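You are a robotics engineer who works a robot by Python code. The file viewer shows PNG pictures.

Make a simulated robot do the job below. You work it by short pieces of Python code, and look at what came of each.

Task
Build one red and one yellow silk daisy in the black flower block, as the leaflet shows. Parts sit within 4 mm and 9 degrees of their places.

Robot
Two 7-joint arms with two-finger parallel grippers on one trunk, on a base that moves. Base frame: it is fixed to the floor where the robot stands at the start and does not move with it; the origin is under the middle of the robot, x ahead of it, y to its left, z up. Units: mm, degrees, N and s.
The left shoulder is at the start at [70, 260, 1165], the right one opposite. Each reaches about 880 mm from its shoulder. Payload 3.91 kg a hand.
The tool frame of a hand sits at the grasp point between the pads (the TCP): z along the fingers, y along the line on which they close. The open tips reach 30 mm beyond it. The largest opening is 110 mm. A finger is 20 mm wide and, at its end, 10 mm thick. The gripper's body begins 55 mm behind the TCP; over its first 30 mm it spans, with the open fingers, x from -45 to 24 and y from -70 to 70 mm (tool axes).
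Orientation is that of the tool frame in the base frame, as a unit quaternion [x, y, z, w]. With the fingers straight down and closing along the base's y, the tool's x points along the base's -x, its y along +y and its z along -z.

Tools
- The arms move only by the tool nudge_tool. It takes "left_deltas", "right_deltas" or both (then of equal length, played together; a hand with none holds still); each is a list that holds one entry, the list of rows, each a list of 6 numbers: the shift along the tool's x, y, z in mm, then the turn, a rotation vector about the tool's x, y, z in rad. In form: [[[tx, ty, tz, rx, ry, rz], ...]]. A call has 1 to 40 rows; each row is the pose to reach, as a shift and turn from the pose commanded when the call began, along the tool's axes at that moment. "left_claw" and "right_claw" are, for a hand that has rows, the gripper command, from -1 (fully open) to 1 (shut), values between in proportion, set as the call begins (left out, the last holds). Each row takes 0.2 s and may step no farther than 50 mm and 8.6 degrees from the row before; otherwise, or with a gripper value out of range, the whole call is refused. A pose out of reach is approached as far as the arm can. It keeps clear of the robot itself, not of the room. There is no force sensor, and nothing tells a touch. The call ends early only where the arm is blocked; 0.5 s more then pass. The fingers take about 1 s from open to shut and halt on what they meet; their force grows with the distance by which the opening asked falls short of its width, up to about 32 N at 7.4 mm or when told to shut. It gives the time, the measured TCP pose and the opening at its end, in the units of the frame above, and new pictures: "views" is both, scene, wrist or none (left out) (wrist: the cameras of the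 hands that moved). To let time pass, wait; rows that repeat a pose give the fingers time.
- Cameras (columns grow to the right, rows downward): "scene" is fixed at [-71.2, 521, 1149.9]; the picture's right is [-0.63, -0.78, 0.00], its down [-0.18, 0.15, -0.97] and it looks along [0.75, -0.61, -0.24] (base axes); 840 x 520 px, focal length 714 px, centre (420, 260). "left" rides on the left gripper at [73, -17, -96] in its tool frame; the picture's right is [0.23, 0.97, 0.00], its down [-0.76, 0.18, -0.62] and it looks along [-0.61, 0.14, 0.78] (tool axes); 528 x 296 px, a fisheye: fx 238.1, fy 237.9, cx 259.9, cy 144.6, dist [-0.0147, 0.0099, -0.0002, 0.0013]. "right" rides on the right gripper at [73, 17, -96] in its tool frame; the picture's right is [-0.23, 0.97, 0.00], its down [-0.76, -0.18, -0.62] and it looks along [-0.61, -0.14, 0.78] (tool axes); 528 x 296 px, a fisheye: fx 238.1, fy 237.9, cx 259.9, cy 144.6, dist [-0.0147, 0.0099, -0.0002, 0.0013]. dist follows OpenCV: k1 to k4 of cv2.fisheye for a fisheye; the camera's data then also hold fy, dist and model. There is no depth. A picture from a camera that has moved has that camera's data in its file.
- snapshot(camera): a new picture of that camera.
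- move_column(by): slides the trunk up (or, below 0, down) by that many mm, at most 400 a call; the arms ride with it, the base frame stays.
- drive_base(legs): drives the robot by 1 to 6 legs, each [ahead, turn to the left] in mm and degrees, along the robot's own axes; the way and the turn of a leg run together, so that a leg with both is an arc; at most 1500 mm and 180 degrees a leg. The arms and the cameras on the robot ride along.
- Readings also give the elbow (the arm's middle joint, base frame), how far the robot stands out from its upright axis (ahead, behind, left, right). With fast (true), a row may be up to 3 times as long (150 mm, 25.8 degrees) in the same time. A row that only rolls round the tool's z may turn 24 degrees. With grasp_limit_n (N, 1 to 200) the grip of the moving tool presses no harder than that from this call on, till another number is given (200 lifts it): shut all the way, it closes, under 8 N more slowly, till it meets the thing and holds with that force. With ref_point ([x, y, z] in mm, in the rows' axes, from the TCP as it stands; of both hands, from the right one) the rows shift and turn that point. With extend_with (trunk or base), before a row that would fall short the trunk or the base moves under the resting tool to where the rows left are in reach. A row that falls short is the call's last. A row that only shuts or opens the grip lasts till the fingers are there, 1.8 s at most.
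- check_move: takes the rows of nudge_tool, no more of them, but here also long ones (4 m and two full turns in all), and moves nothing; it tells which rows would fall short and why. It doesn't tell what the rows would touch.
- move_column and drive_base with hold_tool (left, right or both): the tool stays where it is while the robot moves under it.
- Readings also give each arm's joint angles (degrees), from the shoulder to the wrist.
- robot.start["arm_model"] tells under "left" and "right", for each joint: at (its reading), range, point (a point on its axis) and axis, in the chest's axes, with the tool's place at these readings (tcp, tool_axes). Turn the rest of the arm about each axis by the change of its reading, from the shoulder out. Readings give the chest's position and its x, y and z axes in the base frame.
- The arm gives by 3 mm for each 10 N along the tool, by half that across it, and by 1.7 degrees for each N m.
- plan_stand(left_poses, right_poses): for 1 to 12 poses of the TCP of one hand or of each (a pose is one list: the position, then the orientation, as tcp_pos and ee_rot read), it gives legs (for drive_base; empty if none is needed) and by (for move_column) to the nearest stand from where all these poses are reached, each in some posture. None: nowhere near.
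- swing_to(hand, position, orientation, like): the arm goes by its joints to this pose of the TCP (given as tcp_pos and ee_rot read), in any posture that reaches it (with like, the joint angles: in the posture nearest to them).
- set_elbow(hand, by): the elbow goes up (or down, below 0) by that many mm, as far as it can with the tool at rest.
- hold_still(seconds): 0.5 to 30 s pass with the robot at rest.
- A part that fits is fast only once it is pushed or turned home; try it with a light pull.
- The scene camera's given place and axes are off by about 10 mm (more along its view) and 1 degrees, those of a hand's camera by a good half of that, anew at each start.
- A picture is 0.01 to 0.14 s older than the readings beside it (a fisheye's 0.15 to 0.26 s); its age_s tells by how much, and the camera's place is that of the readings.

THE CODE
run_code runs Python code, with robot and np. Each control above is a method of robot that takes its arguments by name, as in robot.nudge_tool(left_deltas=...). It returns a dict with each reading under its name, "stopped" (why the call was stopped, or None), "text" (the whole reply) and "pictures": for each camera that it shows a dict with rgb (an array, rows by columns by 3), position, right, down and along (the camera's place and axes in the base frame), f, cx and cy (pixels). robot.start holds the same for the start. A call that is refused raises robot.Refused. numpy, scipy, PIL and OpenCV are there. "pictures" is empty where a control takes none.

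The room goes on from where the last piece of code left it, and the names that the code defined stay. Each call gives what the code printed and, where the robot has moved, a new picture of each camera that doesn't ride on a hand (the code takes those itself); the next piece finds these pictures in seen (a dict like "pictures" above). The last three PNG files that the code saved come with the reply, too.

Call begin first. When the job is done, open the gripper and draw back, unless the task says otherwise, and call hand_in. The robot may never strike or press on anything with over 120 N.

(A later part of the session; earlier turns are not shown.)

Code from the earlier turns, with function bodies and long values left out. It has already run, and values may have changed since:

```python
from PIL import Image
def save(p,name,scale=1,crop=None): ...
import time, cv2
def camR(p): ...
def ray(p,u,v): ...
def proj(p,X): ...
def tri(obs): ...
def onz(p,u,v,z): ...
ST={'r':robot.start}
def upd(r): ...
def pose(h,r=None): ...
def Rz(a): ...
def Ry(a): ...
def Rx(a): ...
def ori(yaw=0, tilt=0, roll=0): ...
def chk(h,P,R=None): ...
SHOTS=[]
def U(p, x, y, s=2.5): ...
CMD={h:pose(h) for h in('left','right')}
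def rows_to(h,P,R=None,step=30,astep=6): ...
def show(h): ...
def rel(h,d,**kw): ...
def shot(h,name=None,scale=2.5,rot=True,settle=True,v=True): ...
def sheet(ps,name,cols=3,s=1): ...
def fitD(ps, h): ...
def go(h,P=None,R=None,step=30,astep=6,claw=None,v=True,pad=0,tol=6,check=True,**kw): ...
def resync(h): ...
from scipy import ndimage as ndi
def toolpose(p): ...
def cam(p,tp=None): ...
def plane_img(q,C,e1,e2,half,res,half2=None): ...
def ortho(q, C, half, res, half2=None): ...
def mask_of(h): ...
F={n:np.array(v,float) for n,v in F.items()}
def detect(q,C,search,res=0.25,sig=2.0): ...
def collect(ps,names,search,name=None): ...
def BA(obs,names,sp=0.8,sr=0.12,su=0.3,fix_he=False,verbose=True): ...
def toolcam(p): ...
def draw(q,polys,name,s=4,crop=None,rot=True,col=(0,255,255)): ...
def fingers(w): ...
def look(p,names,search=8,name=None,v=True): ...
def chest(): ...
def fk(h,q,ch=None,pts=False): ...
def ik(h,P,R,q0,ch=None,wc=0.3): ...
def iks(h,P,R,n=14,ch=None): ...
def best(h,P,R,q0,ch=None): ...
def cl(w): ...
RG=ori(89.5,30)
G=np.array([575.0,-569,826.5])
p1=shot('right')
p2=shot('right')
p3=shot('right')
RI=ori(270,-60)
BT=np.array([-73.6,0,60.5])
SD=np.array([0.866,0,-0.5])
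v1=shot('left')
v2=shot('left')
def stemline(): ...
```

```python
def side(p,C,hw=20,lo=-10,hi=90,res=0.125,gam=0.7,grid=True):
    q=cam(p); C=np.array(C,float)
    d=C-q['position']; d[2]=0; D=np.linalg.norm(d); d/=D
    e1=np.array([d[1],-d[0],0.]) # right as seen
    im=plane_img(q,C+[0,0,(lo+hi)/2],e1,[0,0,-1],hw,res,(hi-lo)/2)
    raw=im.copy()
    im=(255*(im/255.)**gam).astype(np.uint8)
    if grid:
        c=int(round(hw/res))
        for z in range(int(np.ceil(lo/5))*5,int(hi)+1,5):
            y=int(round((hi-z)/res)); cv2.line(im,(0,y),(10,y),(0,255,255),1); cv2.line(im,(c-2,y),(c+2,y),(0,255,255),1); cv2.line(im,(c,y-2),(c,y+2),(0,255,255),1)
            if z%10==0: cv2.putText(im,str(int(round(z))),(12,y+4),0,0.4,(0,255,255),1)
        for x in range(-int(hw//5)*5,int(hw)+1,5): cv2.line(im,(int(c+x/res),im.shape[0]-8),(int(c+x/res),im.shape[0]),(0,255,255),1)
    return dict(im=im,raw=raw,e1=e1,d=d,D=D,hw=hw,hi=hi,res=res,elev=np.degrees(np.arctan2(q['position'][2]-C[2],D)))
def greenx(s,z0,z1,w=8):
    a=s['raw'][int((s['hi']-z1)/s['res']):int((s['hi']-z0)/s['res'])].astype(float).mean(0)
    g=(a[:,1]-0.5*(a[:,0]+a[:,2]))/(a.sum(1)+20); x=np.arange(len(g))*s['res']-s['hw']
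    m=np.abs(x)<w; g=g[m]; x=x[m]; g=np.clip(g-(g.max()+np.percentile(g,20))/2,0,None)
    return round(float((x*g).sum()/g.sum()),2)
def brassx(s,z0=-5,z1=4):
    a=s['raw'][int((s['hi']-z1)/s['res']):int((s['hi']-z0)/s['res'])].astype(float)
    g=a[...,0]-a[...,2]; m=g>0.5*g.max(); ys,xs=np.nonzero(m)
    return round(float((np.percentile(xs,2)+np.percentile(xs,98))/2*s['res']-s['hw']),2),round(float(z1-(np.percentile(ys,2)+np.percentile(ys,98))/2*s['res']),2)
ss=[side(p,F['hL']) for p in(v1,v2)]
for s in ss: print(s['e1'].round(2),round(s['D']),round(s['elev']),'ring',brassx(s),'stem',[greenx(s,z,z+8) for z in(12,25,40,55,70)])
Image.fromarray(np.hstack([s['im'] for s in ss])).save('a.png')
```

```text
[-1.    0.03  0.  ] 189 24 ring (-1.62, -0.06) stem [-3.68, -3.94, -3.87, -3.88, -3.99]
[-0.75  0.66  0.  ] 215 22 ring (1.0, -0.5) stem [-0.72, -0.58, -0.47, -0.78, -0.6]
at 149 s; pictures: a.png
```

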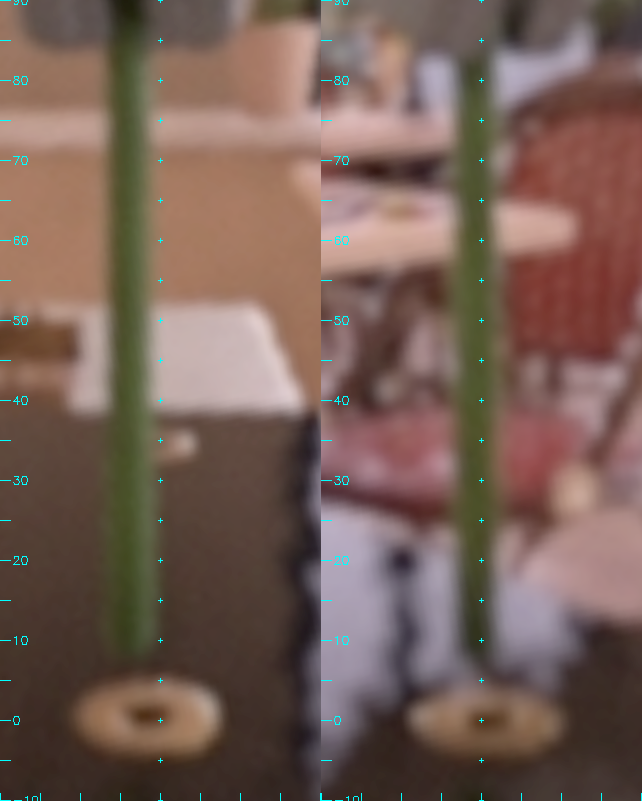

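```python
rel('right',[-2.1,0,-4],pad=1)
v2=shot('left')
go('left',[545,-110,920],ori(-90,45),step=20)
v1=shot('left')
ss=[side(p,F['hL'],hi=60) for p in(v1,v2)]
for s in ss: print(s['e1'].round(2),round(s['D']),round(s['elev']),'ring',brassx(s,-5,3),'stem',[greenx(s,z,z+8) for z in(8,20,35,50)])
Image.fromarray(np.hstack([s['im'] for s in ss])).save('a.png');show('right')
```

```text
right cmd [ 527.4 -197.6  957.7] err [ 2.1 -0.8  0.5] [0.1 0.1 0.1] w 4.3 J [105, 67, -125, 130, -17, 21, -114] stop None
shot 41 left
left cmd [ 545. -110.  920.] err [-1.3  1.2 -0.3] [ 0.1 -0.1 -0.1] w 110.0 J [92, 11, -104, 115, -32, -12, 97] stop None
shot 42 left
[-1.    0.02  0.  ] 188 25 ring (0.06, -0.31) stem [0.23, 0.26, 0.11, 0.09]
[-0.75  0.66  0.  ] 215 22 ring (1.0, -0.69) stem [1.19, 1.24, 1.13, 1.01]
right cmd [ 527.4 -197.6  957.7] err [ 2.2 -0.6 -0. ] [0.2 0.1 0. ] w 4.3 J [105, 67, -125, 130, -17, 21, -114] stop None
at 153 s; pictures: scene, a.png
```

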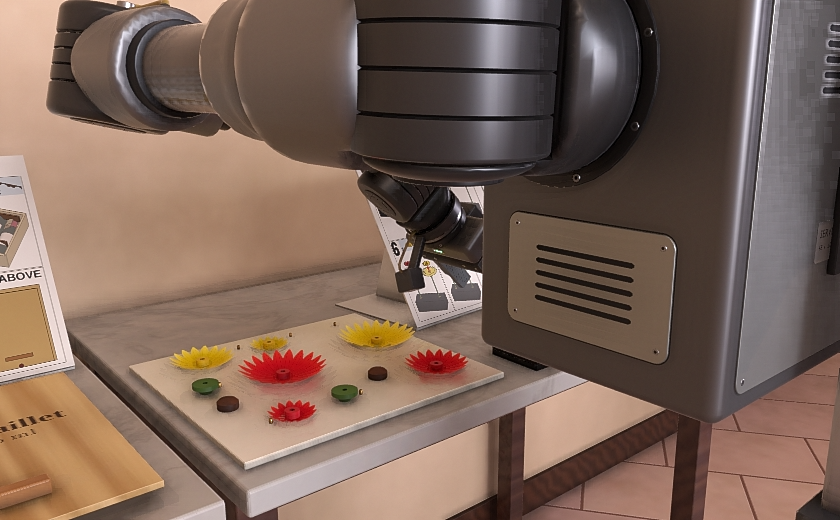

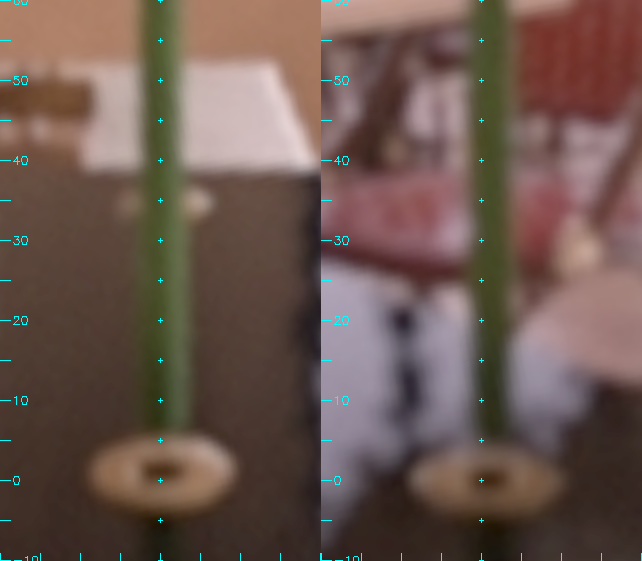

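```python
def down(h,steps,C,hi=90,lo=-10,other='left',name='a.png',res=0.2,hw=20):
    ims=[];own=[]
    for dz in steps:
        if dz: rel(h,[0,0,-dz],step=2,v=False,tol=9)
        p=shot(other,v=False); show(h)
        ims.append(side(p,C,hw=hw,hi=hi,lo=lo,res=res)['im'])
        o=shot(h,v=False,settle=False); own.append(draw(cam(o),[],None,2,(190,130,350,296)))
    Image.fromarray(np.hstack(ims)).save(name); Image.fromarray(np.hstack(own)).save('own.png')
down('right',[0,5,5,5,5],F['hL'])
```

```text
right cmd [ 527.4 -197.6  957.7] err [ 2.3 -0.5 -0. ] [0.2 0.1 0. ] w 4.3 J [105, 67, -125, 130, -17, 21, -114] stop None
right cmd [ 527.4 -197.6  952.7] err [ 0.9 -0.4 -0.1] [0.2 0.1 0. ] w 4.3 J [102, 68, -121, 130, -19, 21, -114] stop None
right cmd [ 527.4 -197.6  947.7] err [-0.3 -0.3 -1.1] [-0.  -0.1  0. ] w 4.3 J [101, 68, -121, 130, -18, 20, -115] stop None
right cmd [ 527.4 -197.6  942.7] err [1.5 0.5 0.4] [-0.  -0.1  0. ] w 4.3 J [100, 67, -122, 130, -18, 20, -116] stop None
right cmd [ 527.4 -197.6  937.7] err [1.2 0.4 0.4] [-0.  -0.1  0. ] w 4.3 J [100, 67, -122, 129, -18, 20, -117] stop None
at 160 s; pictures: scene, a.png, own.png
```

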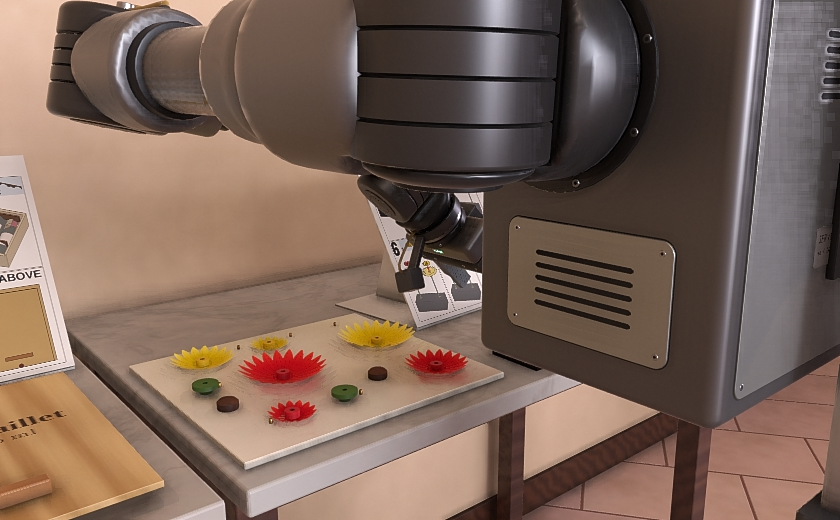

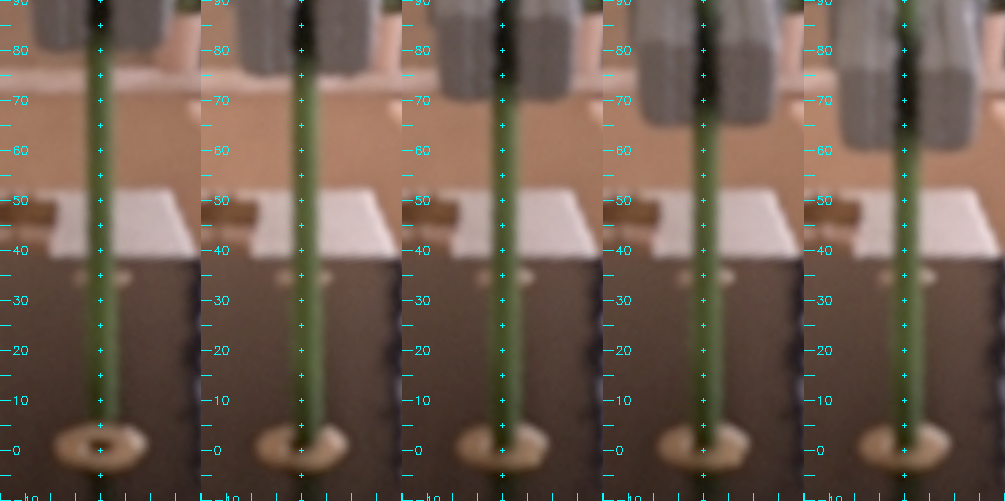

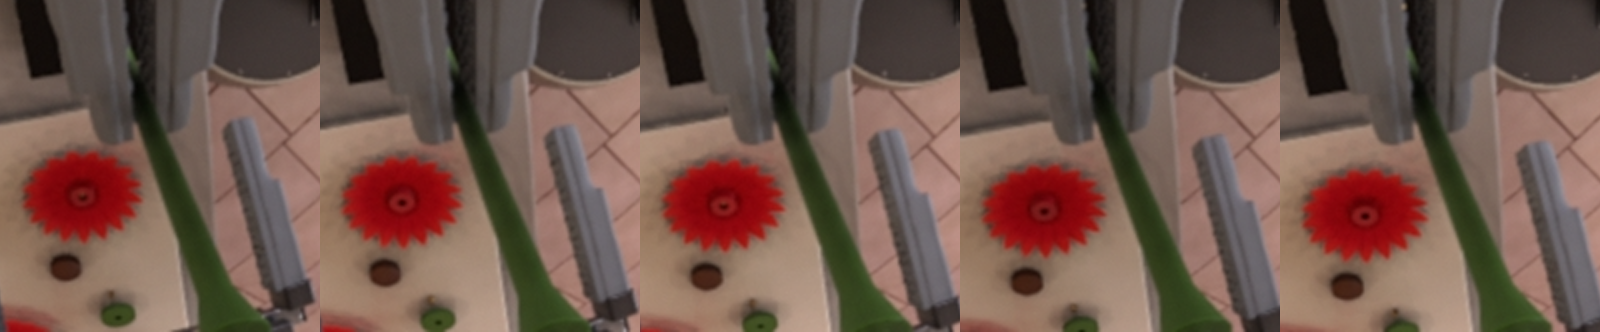

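```python
down('right',[4,4,4,4,4],F['hL'])
```

```text
right cmd [ 527.4 -197.6  933.7] err [ 0.8 -0.5  1. ] [ 0.1 -0.1 -0.1] w 4.3 J [99, 67, -122, 129, -17, 20, -117] stop None
right cmd [ 527.4 -197.6  929.7] err [ 2.  -0.9  0.6] [ 0.1 -0.1  0.1] w 4.3 J [98, 67, -122, 129, -17, 20, -118] stop None
right cmd [ 527.4 -197.6  925.7] err [ 0.7 -0.6 -0.4] [ 0.2 -0.2 -0.1] w 4.3 J [98, 67, -122, 128, -16, 19, -118] stop None
right cmd [ 527.4 -197.6  921.7] err [ 1.4 -0.5 -1.2] [-0.  -0.2 -0.2] w 4.3 J [97, 66, -122, 128, -16, 19, -119] stop None
right cmd [ 527.4 -197.6  917.7] err [ 2.3  0.4 -0.1] [-0.1 -0.   0.1] w 4.3 J [96, 66, -122, 128, -16, 19, -119] stop None
at 166 s; pictures: scene, a.png, own.png
```

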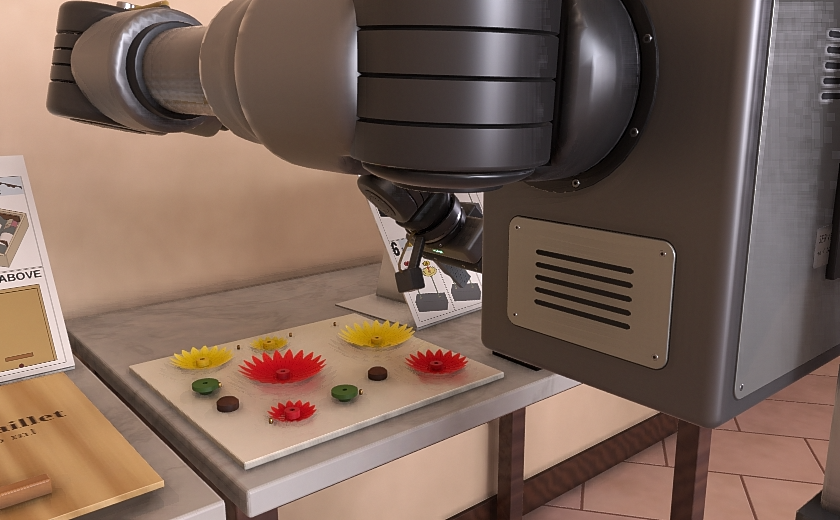

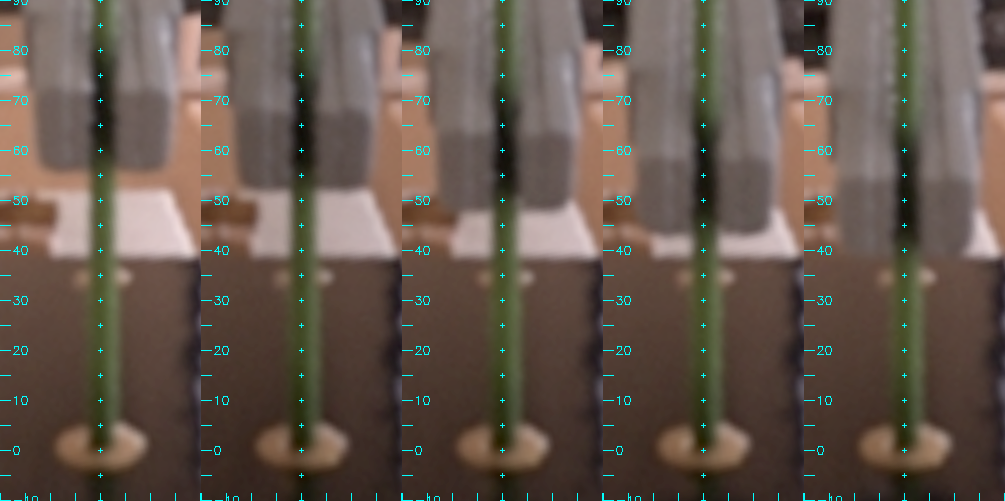

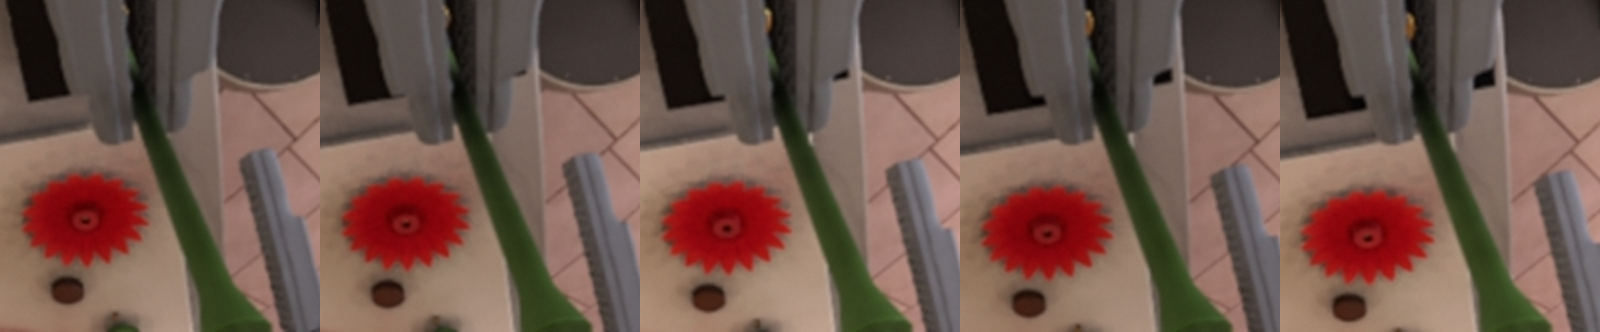

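```python
def edgez(p,C,z0,z1,xs=((-11,-5),(5,11))):
    s=side(p,C,hi=z1,lo=z0,res=0.1,grid=False); g=s['raw'].astype(float).mean(2)
    pr=np.mean([g[:,int((20+a)*10):int((20+b)*10)].mean(1) for a,b in xs],0)
    d=ndi.gaussian_filter1d(pr,8,order=1); return round(z1-d.argmin()*0.1,1)
def report(ids):
    for p in ids:
        zc=p['cmd']['right'][0][2]; g=zc-863
        e=edgez(p,F['hL'],g-4,g+8); print(p['id'],round(zc,1),e,round(e-g,1))
down('right',[3,3,3],F['hL'])
report([p for p in SHOTS[47:] if p['h']=='left'])
```

```text
right cmd [ 527.4 -197.6  914.7] err [2.1 0.2 0.3] [-0.1 -0.   0.1] w 4.3 J [96, 66, -122, 128, -16, 19, -120] stop None
right cmd [ 527.4 -197.6  911.7] err [ 1.4 -0.2  1.3] [-0.1 -0.   0.1] w 4.3 J [96, 66, -122, 127, -16, 19, -120] stop None
right cmd [ 527.4 -197.6  908.7] err [ 1.3 -0.1  0.7] [ 0.1 -0.2 -0. ] w 4.3 J [95, 66, -122, 127, -16, 19, -120] stop None
47 947.7 86.9 2.2
49 942.7 81.6 1.9
51 937.7 76.3 1.6
53 933.7 72.1 1.4
55 929.7 67.9 1.2
57 925.7 63.4 0.7
59 921.7 58.3 -0.4
61 917.7 54.3 -0.4
63 914.7 51.2 -0.5
65 911.7 48.6 -0.1
67 908.7 46.0 0.3
at 170 s; pictures: scene, a.png, own.png
```

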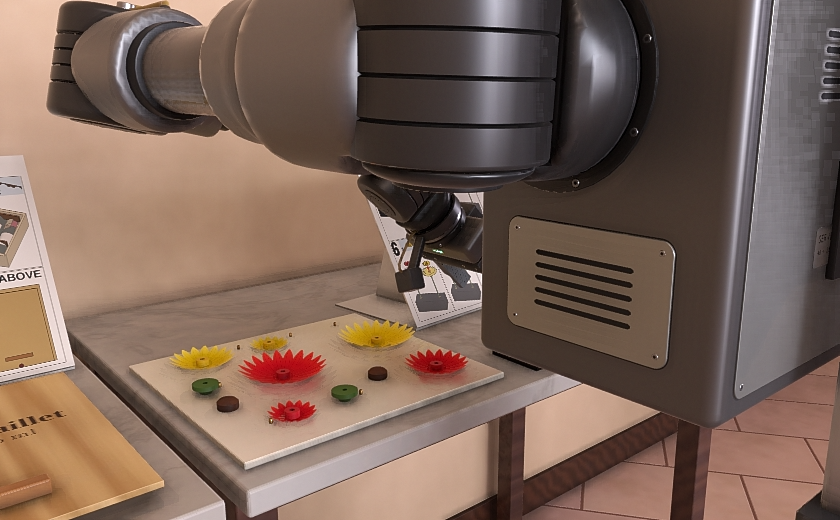

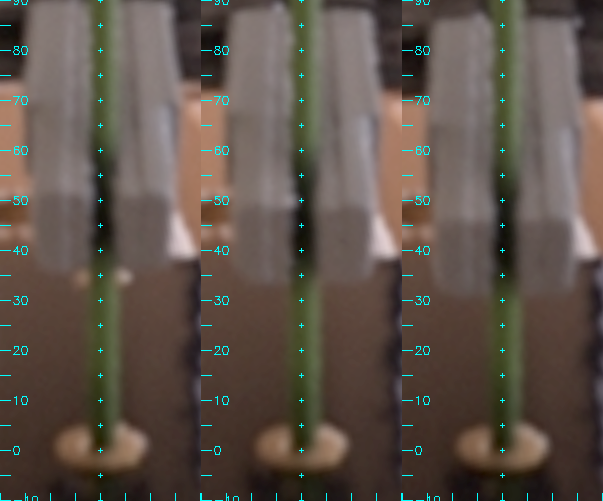

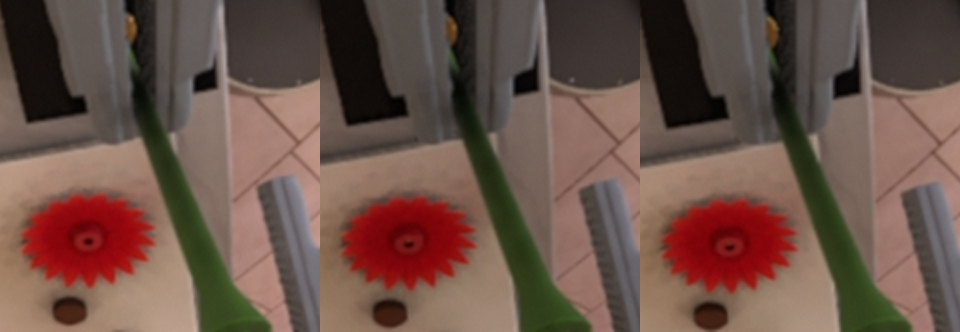

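```python
n=len(SHOTS)
down('right',[2,2,2],F['hL'])
def report(ids):
    for p in ids:
        zc=p['cmd']['right'][0][2]; g=zc-863
        e=edgez(p,F['hL'],g-3,g+10); print(p['id'],round(zc,1),e,round(e-g,1))
report([p for p in SHOTS[n:] if p['h']=='left'])
```

```text
right cmd [ 527.4 -197.6  906.7] err [ 0.1 -0.1  1. ] [-0.   0.   0.1] w 4.3 J [95, 66, -123, 127, -15, 19, -121] stop None
right cmd [ 527.4 -197.6  904.7] err [1.4 0.2 2.1] [-0.1  0.1  0.1] w 4.3 J [95, 66, -123, 127, -15, 19, -121] stop None
right cmd [ 527.4 -197.6  902.7] err [1.2 0.  3.8] [ 0.1 -0.1 -0.1] w 4.3 J [94, 66, -122, 127, -15, 19, -121] stop None
69 906.7 44.0 0.3
71 904.7 42.0 0.3
73 902.7 41.8 2.1
at 173 s; pictures: scene, a.png, own.png
```

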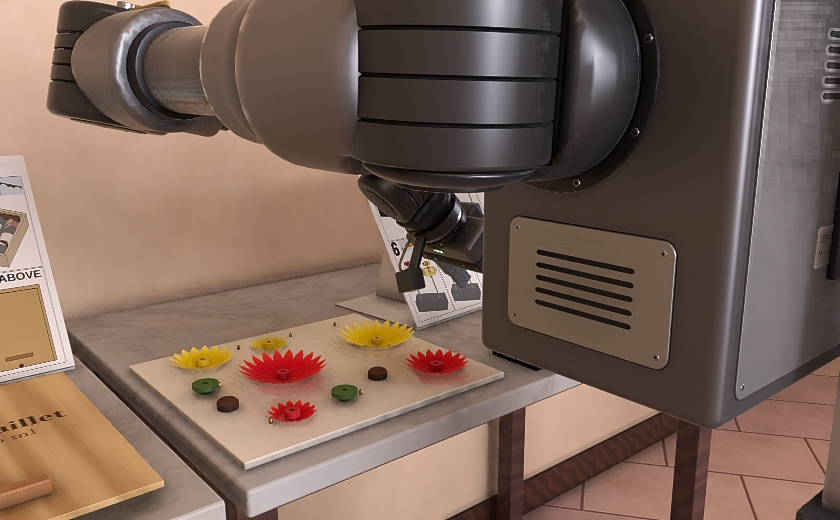

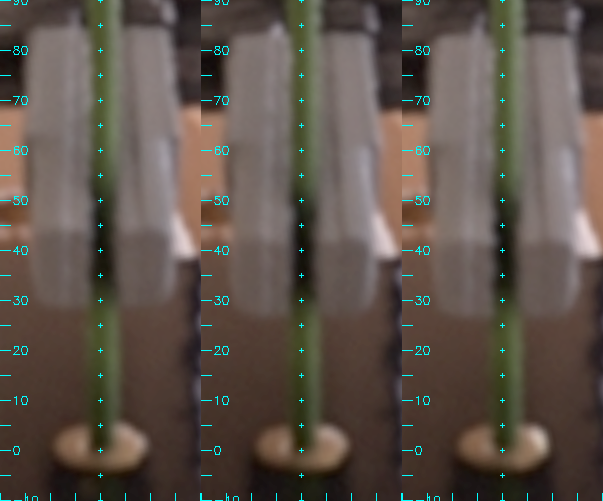

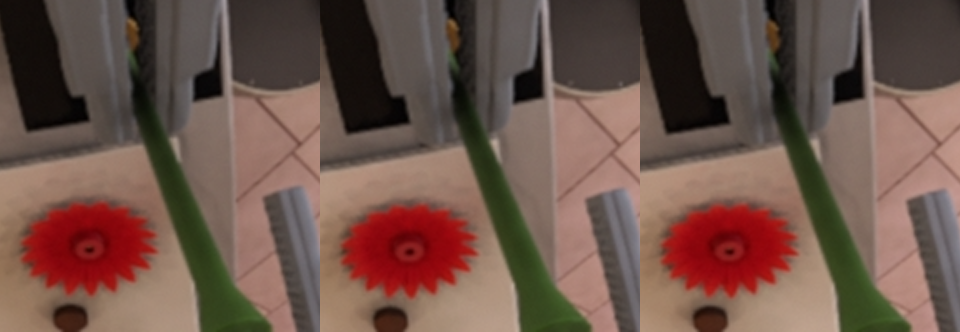

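```python
n=len(SHOTS)
down('right',[2,-5.5,-1.2],F['hL'])
report([p for p in SHOTS[n:] if p['h']=='left'])
```

```text
right cmd [ 527.4 -197.6  900.7] err [ 1.1 -0.2  5.7] [ 0.2 -0.4 -0. ] w 4.3 J [94, 66, -122, 127, -15, 19, -121] stop None
right cmd [ 527.4 -197.6  906.2] err [1.5 0.  0.3] [0.2 0.1 0. ] w 4.3 J [94, 66, -122, 127, -15, 19, -121] stop None
right cmd [ 527.4 -197.6  907.4] err [ 2.  -1.4 -0.2] [ 0.1 -0.1 -0.2] w 4.3 J [95, 66, -122, 127, -15, 19, -121] stop None
75 900.7 41.2 3.5
77 906.2 41.1 -2.1
79 907.4 42.4 -2.0
at 177 s; pictures: scene, a.png, own.png
```

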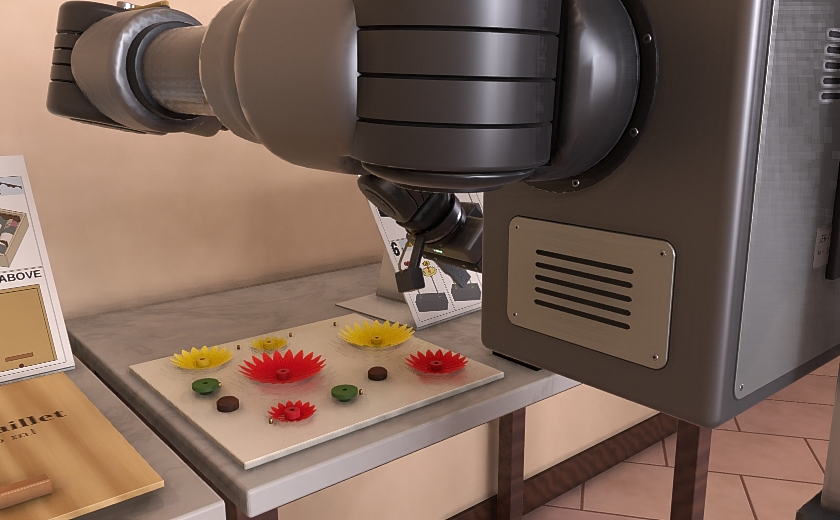

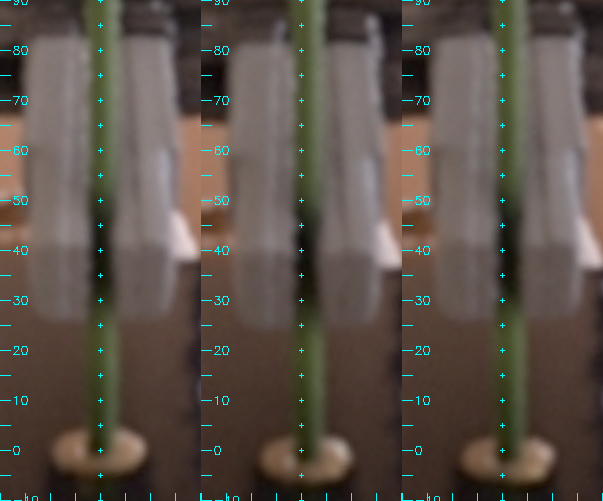

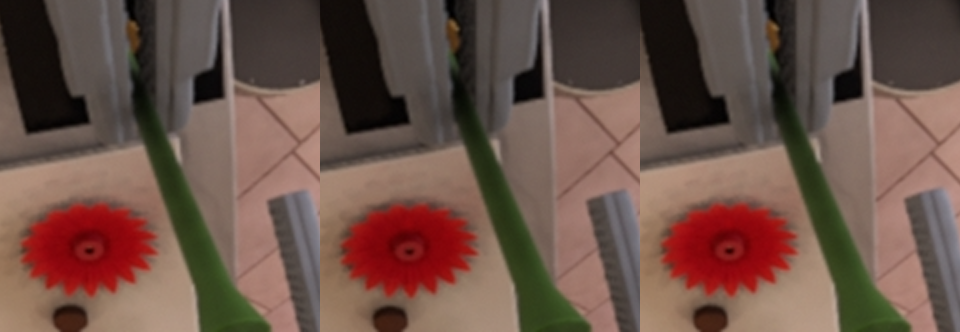

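```python
def shift(a,b,box,mx=40):
    # shift of patch box (r0,r1,c0,c1) of a within b, px (row,col)
    r0,r1,c0,c1=box; T=a[r0:r1,c0:c1].astype(np.float32)
    R0,C0=max(0,r0-mx),max(0,c0-mx)
    m=cv2.matchTemplate(b[R0:r1+mx,C0:c1+mx].astype(np.float32),T,cv2.TM_CCOEFF_NORMED)
    i,j=np.unravel_index(m.argmax(),m.shape); return np.array([i+R0-r0,j+C0-c0]),m.max()
def samepose(p,ref):
    q=dict(p); q['fit']=toolpose(ref); return q
ref=SHOTS[71]
A=side(ref,F['hL'],hw=25,lo=-20,hi=105,res=0.1,grid=False)['raw']
def bx(z0,z1,x0,x1,hi=105,hw=25): return (int((hi-z1)*10),int((hi-z0)*10),int((hw+x0)*10),int((hw+x1)*10))
for p in SHOTS[57:]:
    if p['h']!='left': continue
    B=side(samepose(p,ref),F['hL'],hw=25,lo=-20,hi=105,res=0.1,grid=False)['raw']
    f_,c1=shift(A,B,bx(36,88,-10,12),230); r_,c2=shift(A,B,bx(-8,8,-13,13))
    own=SHOTS[p['id']+1]
    a_=cv2.resize(SHOTS[72]['rgb'][:40,190:260],None,fx=10,fy=10,interpolation=cv2.INTER_CUBIC); b_=cv2.resize(own['rgb'][:40,190:260],None,fx=10,fy=10,interpolation=cv2.INTER_CUBIC)
    zc=p['cmd']['right'][0][2]
    print(p['id'],round(zc,1),'finger',-f_[0]/10,'ring',-r_[0]/10,'lag',round((r_[0]-f_[0])/10/1.05-(zc-904.7),1),round(c1,2),round(c2,2),'slip px',shift(a_,b_,(20,200,200,500),20)[0]/10)
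```

```text
57 925.7 finger 12.2 ring 0.1 lag -9.5 0.81 0.97 slip px [-0.1 -0.2]
59 921.7 finger 10.2 ring 0.1 lag -7.4 0.91 0.97 slip px [0.  0.1]
61 917.7 finger 9.5 ring 0.0 lag -4.0 0.95 0.97 slip px [0.5 0.5]
63 914.7 finger 6.8 ring 0.0 lag -3.6 0.95 0.98 slip px [0.6 0.5]
65 911.7 finger 4.8 ring 0.0 lag -2.5 0.97 0.99 slip px [0.3 0.3]
67 908.7 finger 3.0 ring 0.0 lag -1.2 0.98 0.99 slip px [0.4 0. ]
69 906.7 finger 1.2 ring 0.1 lag -1.0 0.98 0.99 slip px [0.3 0. ]
71 904.7 finger 0.0 ring 0.0 lag -0.0 1.0 1.0 slip px [0. 0.]
73 902.7 finger -0.5 ring 0.1 lag 1.4 0.99 0.98 slip px [-0.2  0.1]
75 900.7 finger -1.1 ring -0.2 lag 3.1 0.98 0.98 slip px [-0.3  0.2]
77 906.2 finger -0.8 ring -0.2 lag -2.1 0.98 0.98 slip px [-0.2  0.2]
79 907.4 finger 0.6 ring -0.2 lag -2.0 0.98 0.98 slip px [-0.1  0.2]
at 177 s; pictures: none, as the robot has not moved
```

```python
n=len(SHOTS)
down('right',[3,3.4,-3.3],F['hL'])
for p in SHOTS[n:]+[SHOTS[i] for i in(71,73,75,77,79)]:
    if p['h']=='left':
        q=samepose(p,ref); s=side(q,F['hL']); print(p['id'],p['cmd']['right'][0][2].round(1),edgez(q,F['hL'],36,50),brassx(s,-7,7))
go('right',claw=cl(30),pad=5)
go('right',CMD['right'][0]+[0,-50,15],step=12)
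p=shot('left'); draw(cam(p),[],'b.png',3);
```

```text
right cmd [ 527.4 -197.6  904.4] err [1.3 0.4 1.2] [ 0.  -0.1 -0. ] w 4.3 J [94, 66, -122, 127, -15, 19, -121] stop None
right cmd [ 527.4 -197.6  901. ] err [1.3 0.3 4.5] [ 0.3 -0.3 -0.1] w 4.3 J [94, 66, -122, 127, -15, 19, -121] stop None
right cmd [ 527.4 -197.6  904.3] err [1.3 0.5 1.3] [ 0.1 -0.1 -0.1] w 4.3 J [94, 66, -122, 127, -15, 19, -121] stop None
81 904.4 41.7 (-0.38, 0.75)
83 901.0 41.6 (-1.06, 0.62)
85 904.3 41.5 (-0.32, 0.38)
71 904.7 42.1 (0.19, 0.56)
73 902.7 41.7 (-0.75, 0.75)
75 900.7 41.5 (-0.81, 0.5)
77 906.2 41.5 (-0.38, 0.38)
79 907.4 43.3 (-0.06, 0.39)
right cmd [ 527.4 -197.6  904.3] err [ 1.2 -0.8  0.2] [ 0.2 -0.1 -0. ] w 29.6 J [94, 66, -122, 127, -15, 19, -121] stop None
right cmd [ 527.4 -247.6  919.3] err [ 0.3  0.6 -0.1] [ 0.2 -0.1 -0. ] w 29.6 J [96, 73, -121, 124, -21, 27, -125] stop None
shot 87 left
at 185 s; pictures: scene, a.png, own.png, b.png
```

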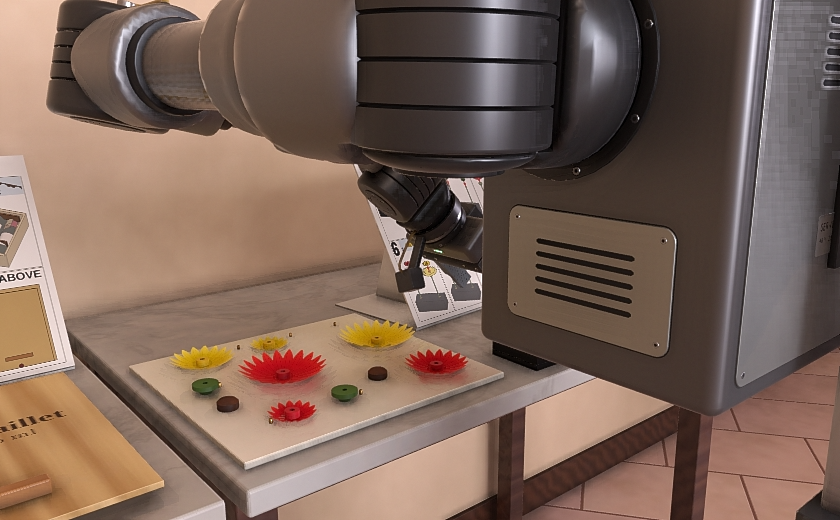

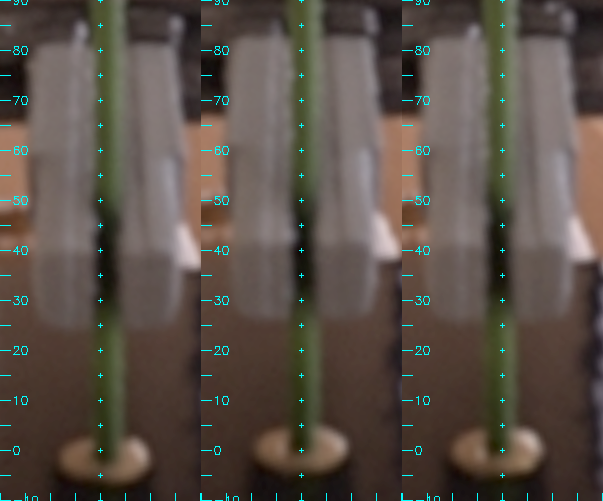

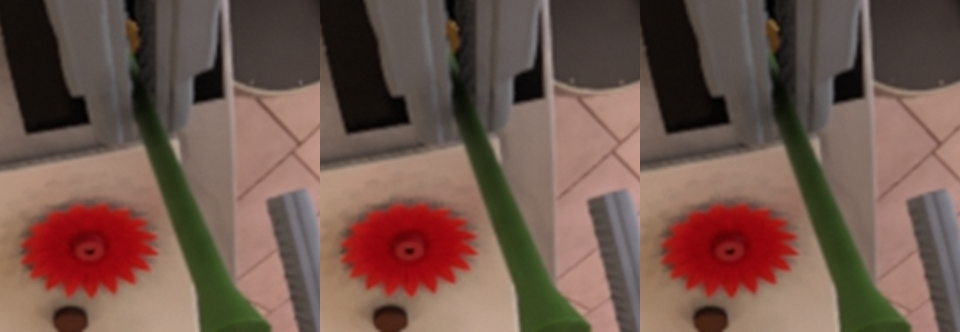

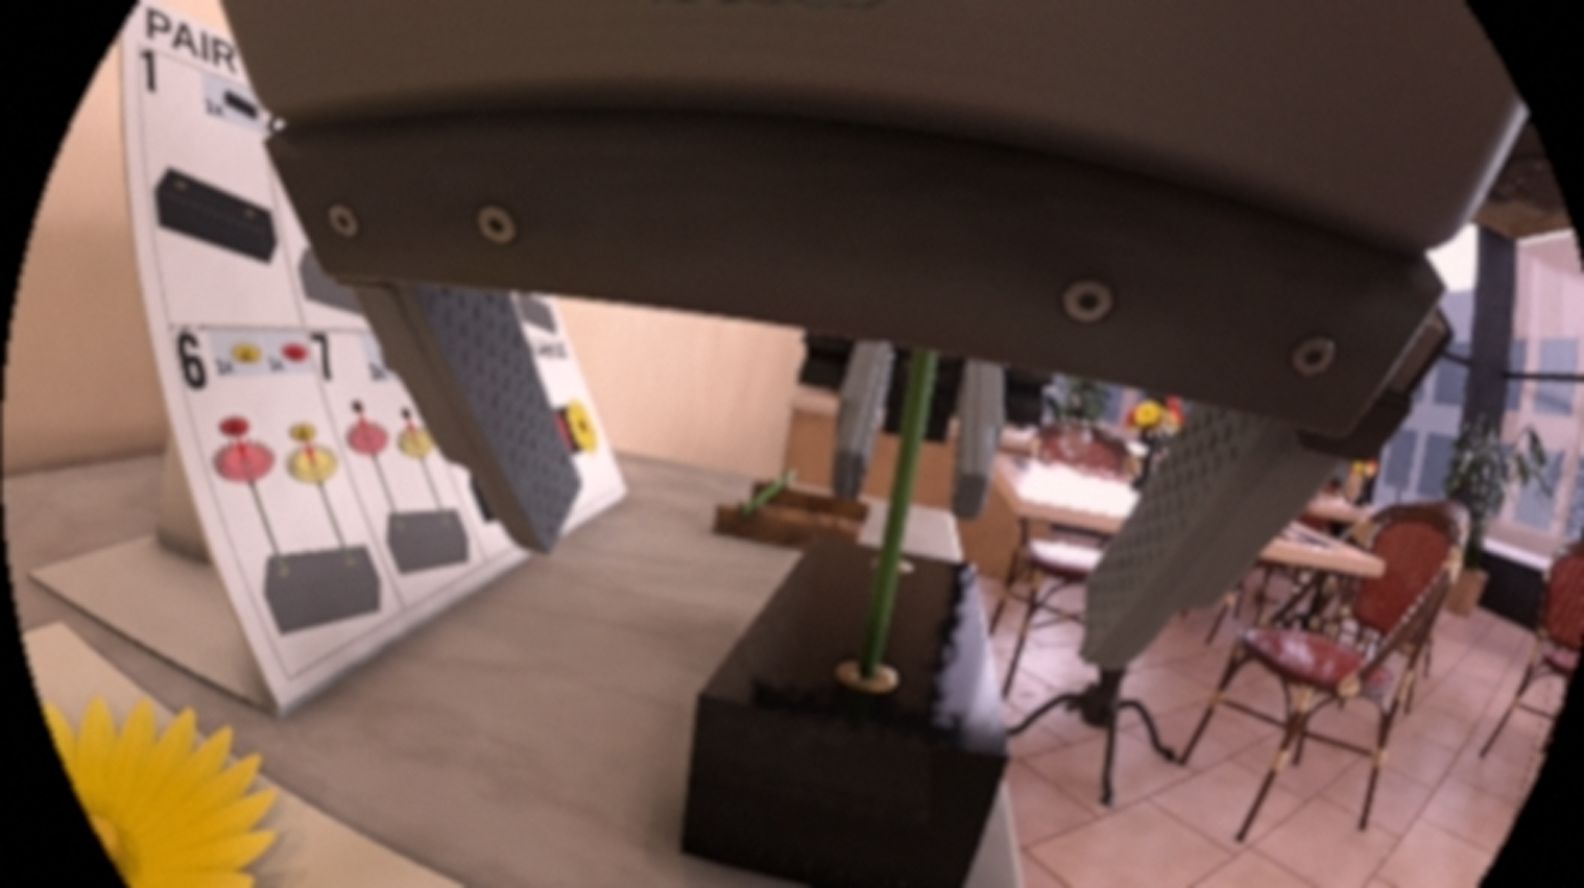

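```python
go('right',[545,-320,980],RI)
go('right',[560,-400,1000],ori(250,-40))
go('right',[560,-430,990],ori(180,-20))
go('right',[580,-510,960],ori(90,10))
RG=ori(89.5,30)
G=np.array([634.3,-569,826.5])
go('right',G-RG[:,2]*18+[0,0,40],RG,claw=cl(32))
p=shot('right')
q=cam(p)
Image.fromarray(ortho(q,[634.3,-570,826.5],100,0.2,30)).save('b.png')
```

```text
right cmd [ 545. -320.  980.] err [ 1.1  1.6 -2.1] [ 0.1 -0.1 -0.1] w 29.6 J [106, 80, -116, 117, -35, 43, -126] stop None
right cmd [ 560. -400. 1000.] err [0.  0.5 0.4] [ 0.1  0.3 -0.1] w 29.6 J [116, 85, -108, 119, -62, 28, -116] stop None
right cmd [ 560. -430.  990.] err [ 1.6 -0.2  1.5] [-0.1  0.2 -0.1] w 29.6 J [127, 73, -115, 134, -80, -2, -30] stop None
right cmd [ 580. -510.  960.] err [0.9 0.5 0.7] [-0.3  0.2 -0.1] w 29.6 J [124, 70, -124, 99, -82, 20, 28] stop None
right cmd [ 634.2 -578.   882.1] err [-1.1  1.3 -0.3] [ 0.2  0.1 -0. ] w 31.7 J [104, 59, -133, 56, -69, 53, -2] stop None
shot 88 right
at 196 s; pictures: scene, b.png
```

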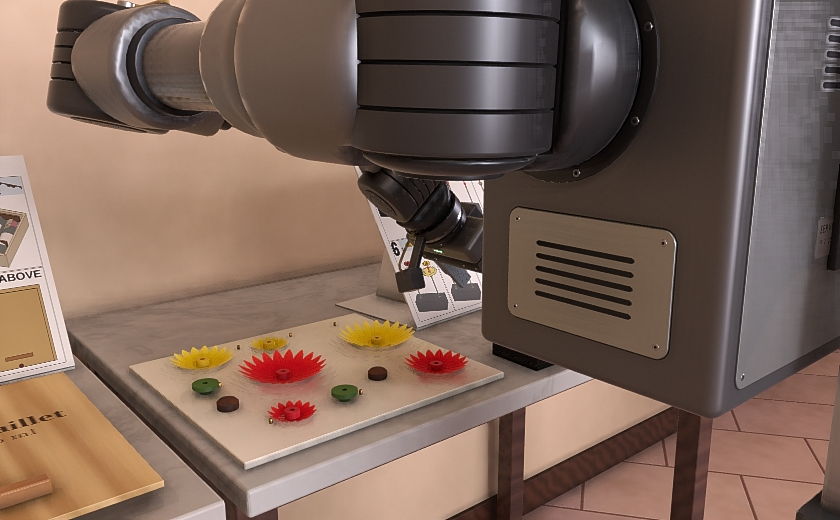

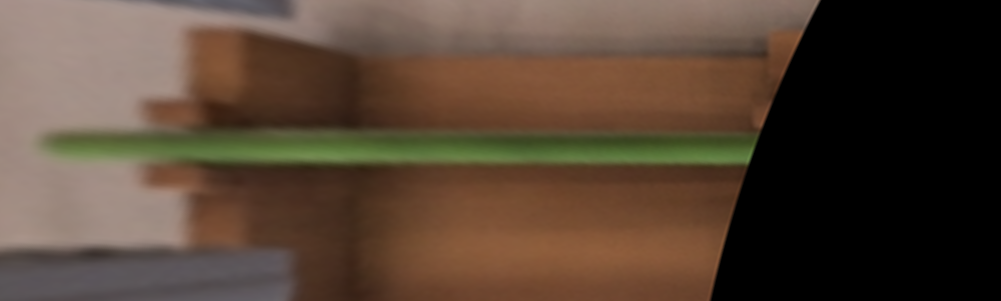

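```python
G=np.array([634.6,-569,826.5])
go('right',G-RG[:,2]*18,RG,step=12)
go('right',claw=1,pad=5)
p2=shot('right')
rel('right',[0,0,60],step=12)
p3=shot('right')
assert ST['r']['right_grip_width']>3
go('right',[570,-500,960],ori(90,10))
go('right',[560,-430,990],ori(180,-20))
go('right',[560,-400,1000],ori(250,-40))
go('right',F['hR']+[-1.5,0,35]-RI@BT,RI)
go('right',F['hR']+[-1.5,0,14]-RI@BT,RI,step=10)
p4=shot('right')
Image.fromarray(np.hstack([draw(cam(p),[],None,2,(170,70,370,296)) for p in(p2,p3,p4)])).save('a.png')
for P,R in [([575,-110,925],ori(-95,45)),([630,-200,925],ori(-120,45)),([640,-230,925],ori(-120,45)),([640,-200,925],ori(-110,45)),([660,-200,925],ori(-115,50))]:
    print(P,best('left',P,R,[100,0,-110,80,-50,20,80]))
```

```text
right cmd [ 634.5 -578.   842.1] err [-1.  -0.   0.9] [ 0.1  0.1 -0.1] w 31.7 J [97, 58, -131, 53, -64, 53, -1] stop None
right cmd [ 634.5 -578.   842.1] err [ 0.3 -1.2  0.8] [-0.   0.1  0. ] w 4.8 J [97, 58, -131, 53, -64, 53, -1] stop None
shot 89 right
right cmd [ 634.5 -578.   902.1] err [0.5 0.4 2.6] [-0.   0.1  0. ] w 4.8 J [107, 58, -134, 54, -72, 54, -4] stop None
shot 90 right
right cmd [ 570. -500.  960.] err [ 0.  -1.6  2.1] [-0.2  0.1 -0.4] w 4.8 J [124, 72, -122, 103, -83, 18, 31] stop None
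right cmd [ 560. -430.  990.] err [0.1 1.7 0.2] [0.2 0.1 0.2] w 4.8 J [132, 72, -121, 134, -79, -2, -30] stop None
right cmd [ 560. -400. 1000.] err [0.9 0.  0. ] [-0.2  0.2 -0.2] w 4.8 J [124, 85, -116, 119, -60, 28, -116] stop None
right cmd [ 525.6 -321.3  984.6] err [1.2 0.3 0.6] [-0.2 -0.2  0.1] w 4.8 J [111, 83, -120, 120, -37, 42, -127] stop None
right cmd [ 525.6 -321.3  963.6] err [ 2.6 -0.3  1.9] [-0.2 -0.2 -0.1] w 4.8 J [108, 82, -121, 119, -35, 41, -129] stop None
shot 91 right
[575, -110, 925] [88, 12, -97, 106, -38, -2, 86] e0 m35
[630, -200, 925] [90, -10, -101, 62, -44, 36, 56] e0 m13
[640, -230, 925] [91, -17, -105, 50, -43, 42, 55] e0 m6
[640, -200, 925] [90, -7, -100, 68, -40, 26, 66] e0 m16
[660, -200, 925] [88, -9, -101, 57, -39, 38, 58] e0 m14
at 214 s; pictures: scene, a.png
```

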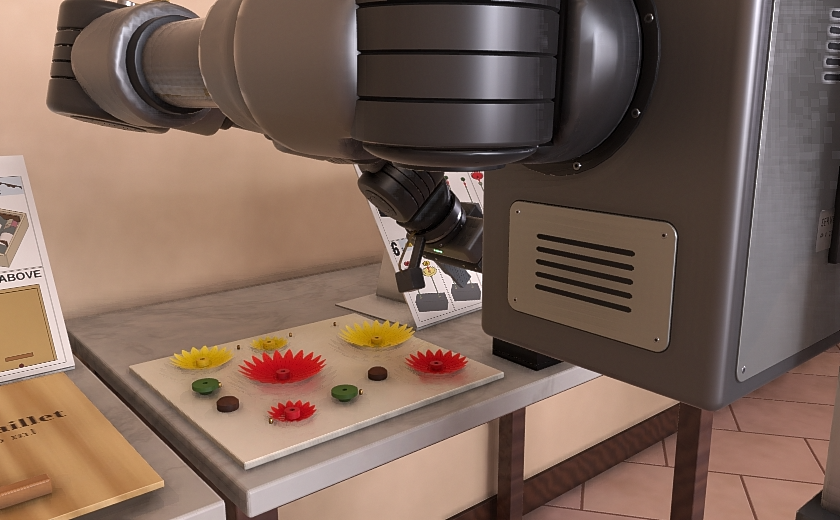

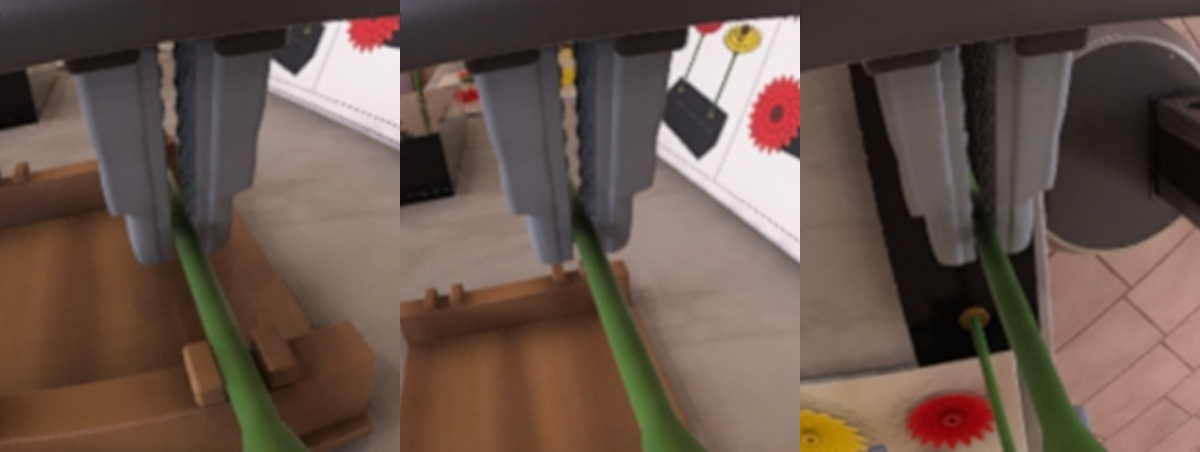

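```python
VA=([565,-110,930],ori(-92,45)); VM=([640,-130,930],ori(-110,45)); VB=([640,-215,925],ori(-120,45))
def meas(ps,C,zs,hi=70,ring=(-5,3)):
    ss=[side(p,C,hi=hi) for p in ps]; A=[];b=[]
    for s in ss:
        r_=brassx(s,*ring); g=[greenx(s,z,z+8) for z in zs]
        print(s['e1'].round(2),round(s['D']),round(s['elev']),'ring',r_,'stem',g)
        A.append(s['e1'][:2]); b.append(np.mean(g[:2])-r_[0])
    Image.fromarray(np.hstack([s['im'] for s in ss])).save('a.png')
    if len(ps)>1:
        d=np.linalg.lstsq(np.array(A),np.array(b),rcond=None)[0]; print('offset',d.round(2)); return d
go('left',*VA,step=20); v1=shot('left')
go('left',*VM,step=20); go('left',*VB,step=20); v2=shot('left')
d=meas([v1,v2],F['hR'],(13,25,40,55))
draw(cam(v2),[],'b.png',2);
```

```text
left cmd [ 565. -110.  930.] err [-0.9  0.9 -1.4] [ 0.3 -0.  -0.2] w 110.0 J [93, 12, -104, 111, -32, -6, 93] stop None
shot 92 left
left cmd [ 640. -130.  930.] err [ 0.3  0.1 -1.7] [ 0.   0.3 -0. ] w 110.0 J [94, 4, -106, 82, -33, 27, 70] stop None
left cmd [ 640. -215.  925.] err [ 0.2  1.1 -1.7] [ 0.2  0.3 -0.2] w 110.0 J [93, -14, -110, 57, -34, 43, 63] stop None
shot 93 left
[-1.    0.09  0.  ] 314 17 ring (-4.38, -0.94) stem [0.6, 0.41, 0.47, 0.53]
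[-0.78  0.63  0.  ] 254 19 ring (-0.12, 0.25) stem [0.86, 0.81, 0.85, 1.02]
offset [-5.38 -5.09]
at 219 s; pictures: scene, a.png, b.png
```

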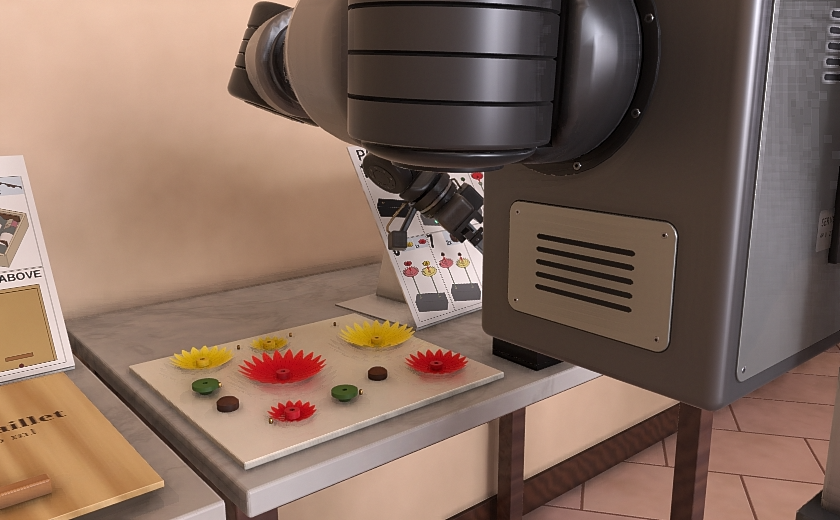

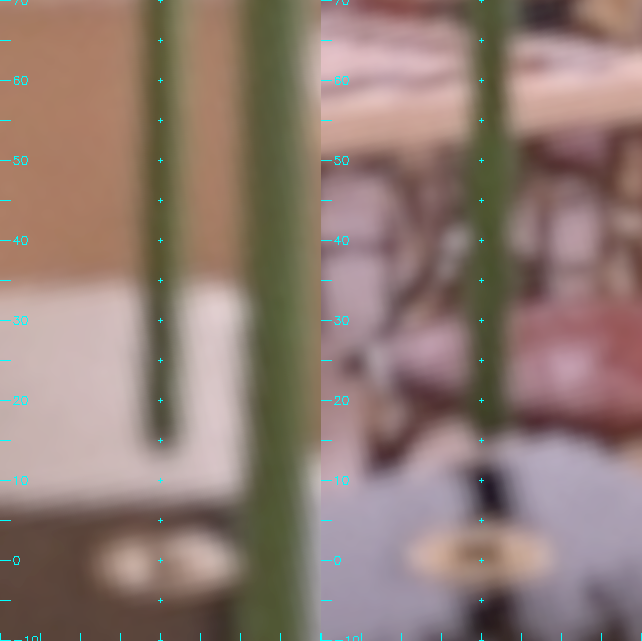

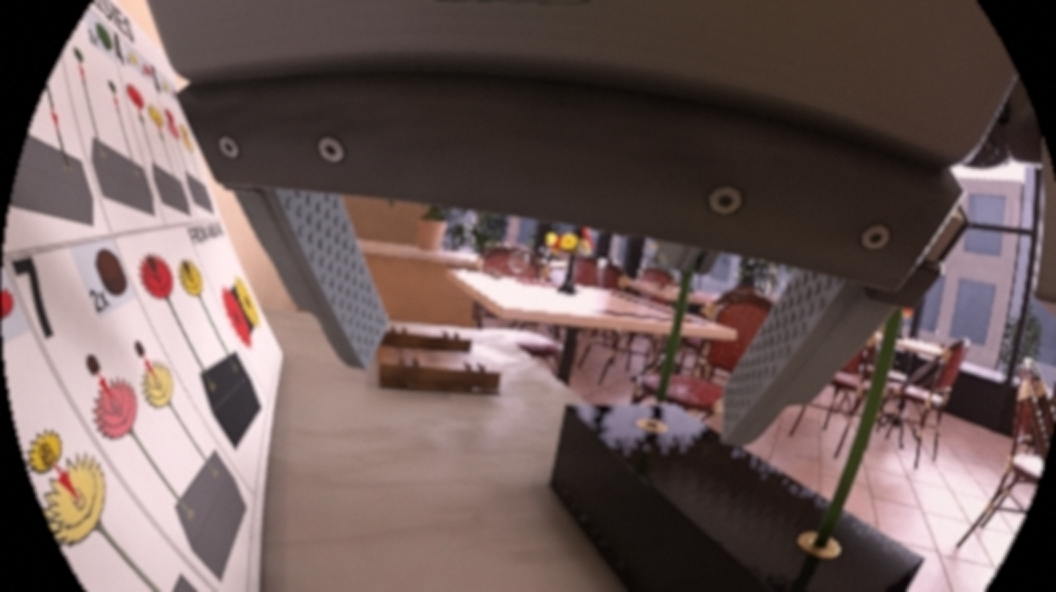

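```python
rel('right',[-0.5,-1.5,-8],step=4)
VA=([500,-100,970],ori(-80,36)); VM=([640,-110,965],ori(-110,38)); VB=([650,-228,955],ori(-120,38))
go('left',*VB,step=20); v2=shot('left')
go('left',*VM,step=20); go('left',*VA,step=20); v1=shot('left')
d=meas([v1,v2],F['hR'],(13,25,40,55))
```

```text
right cmd [ 525.1 -322.8  955.6] err [ 0.7  0.4 -0.9] [-0.2 -0.2 -0.1] w 4.8 J [107, 82, -122, 119, -34, 41, -130] stop None
left cmd [ 650. -228.  955.] err [ 1.7  0.7 -1.7] [0.  0.2 0.1] w 110.0 J [99, -20, -113, 51, -38, 47, 64] stop None
shot 94 left
left cmd [ 640. -110.  965.] err [-0.3  0.4 -0.4] [-0.  -0.2  0. ] w 110.0 J [101, 4, -106, 86, -38, 27, 74] stop None
left cmd [ 500. -100.  970.] err [-0.2  1.9 -0.2] [-0.6  0.  -0.3] w 110.0 J [105, 4, -100, 126, -46, -17, 129] stop None
shot 95 left
[-0.98 -0.18  0.  ] 321 25 ring (1.62, -0.94) stem [2.66, 2.56, 2.72, 2.78]
[-0.73  0.68  0.  ] 246 29 ring (0.0, -0.88) stem [1.59, 1.47, 1.65, 1.42]
offset [-1.19  0.97]
at 225 s; pictures: scene, a.png
```

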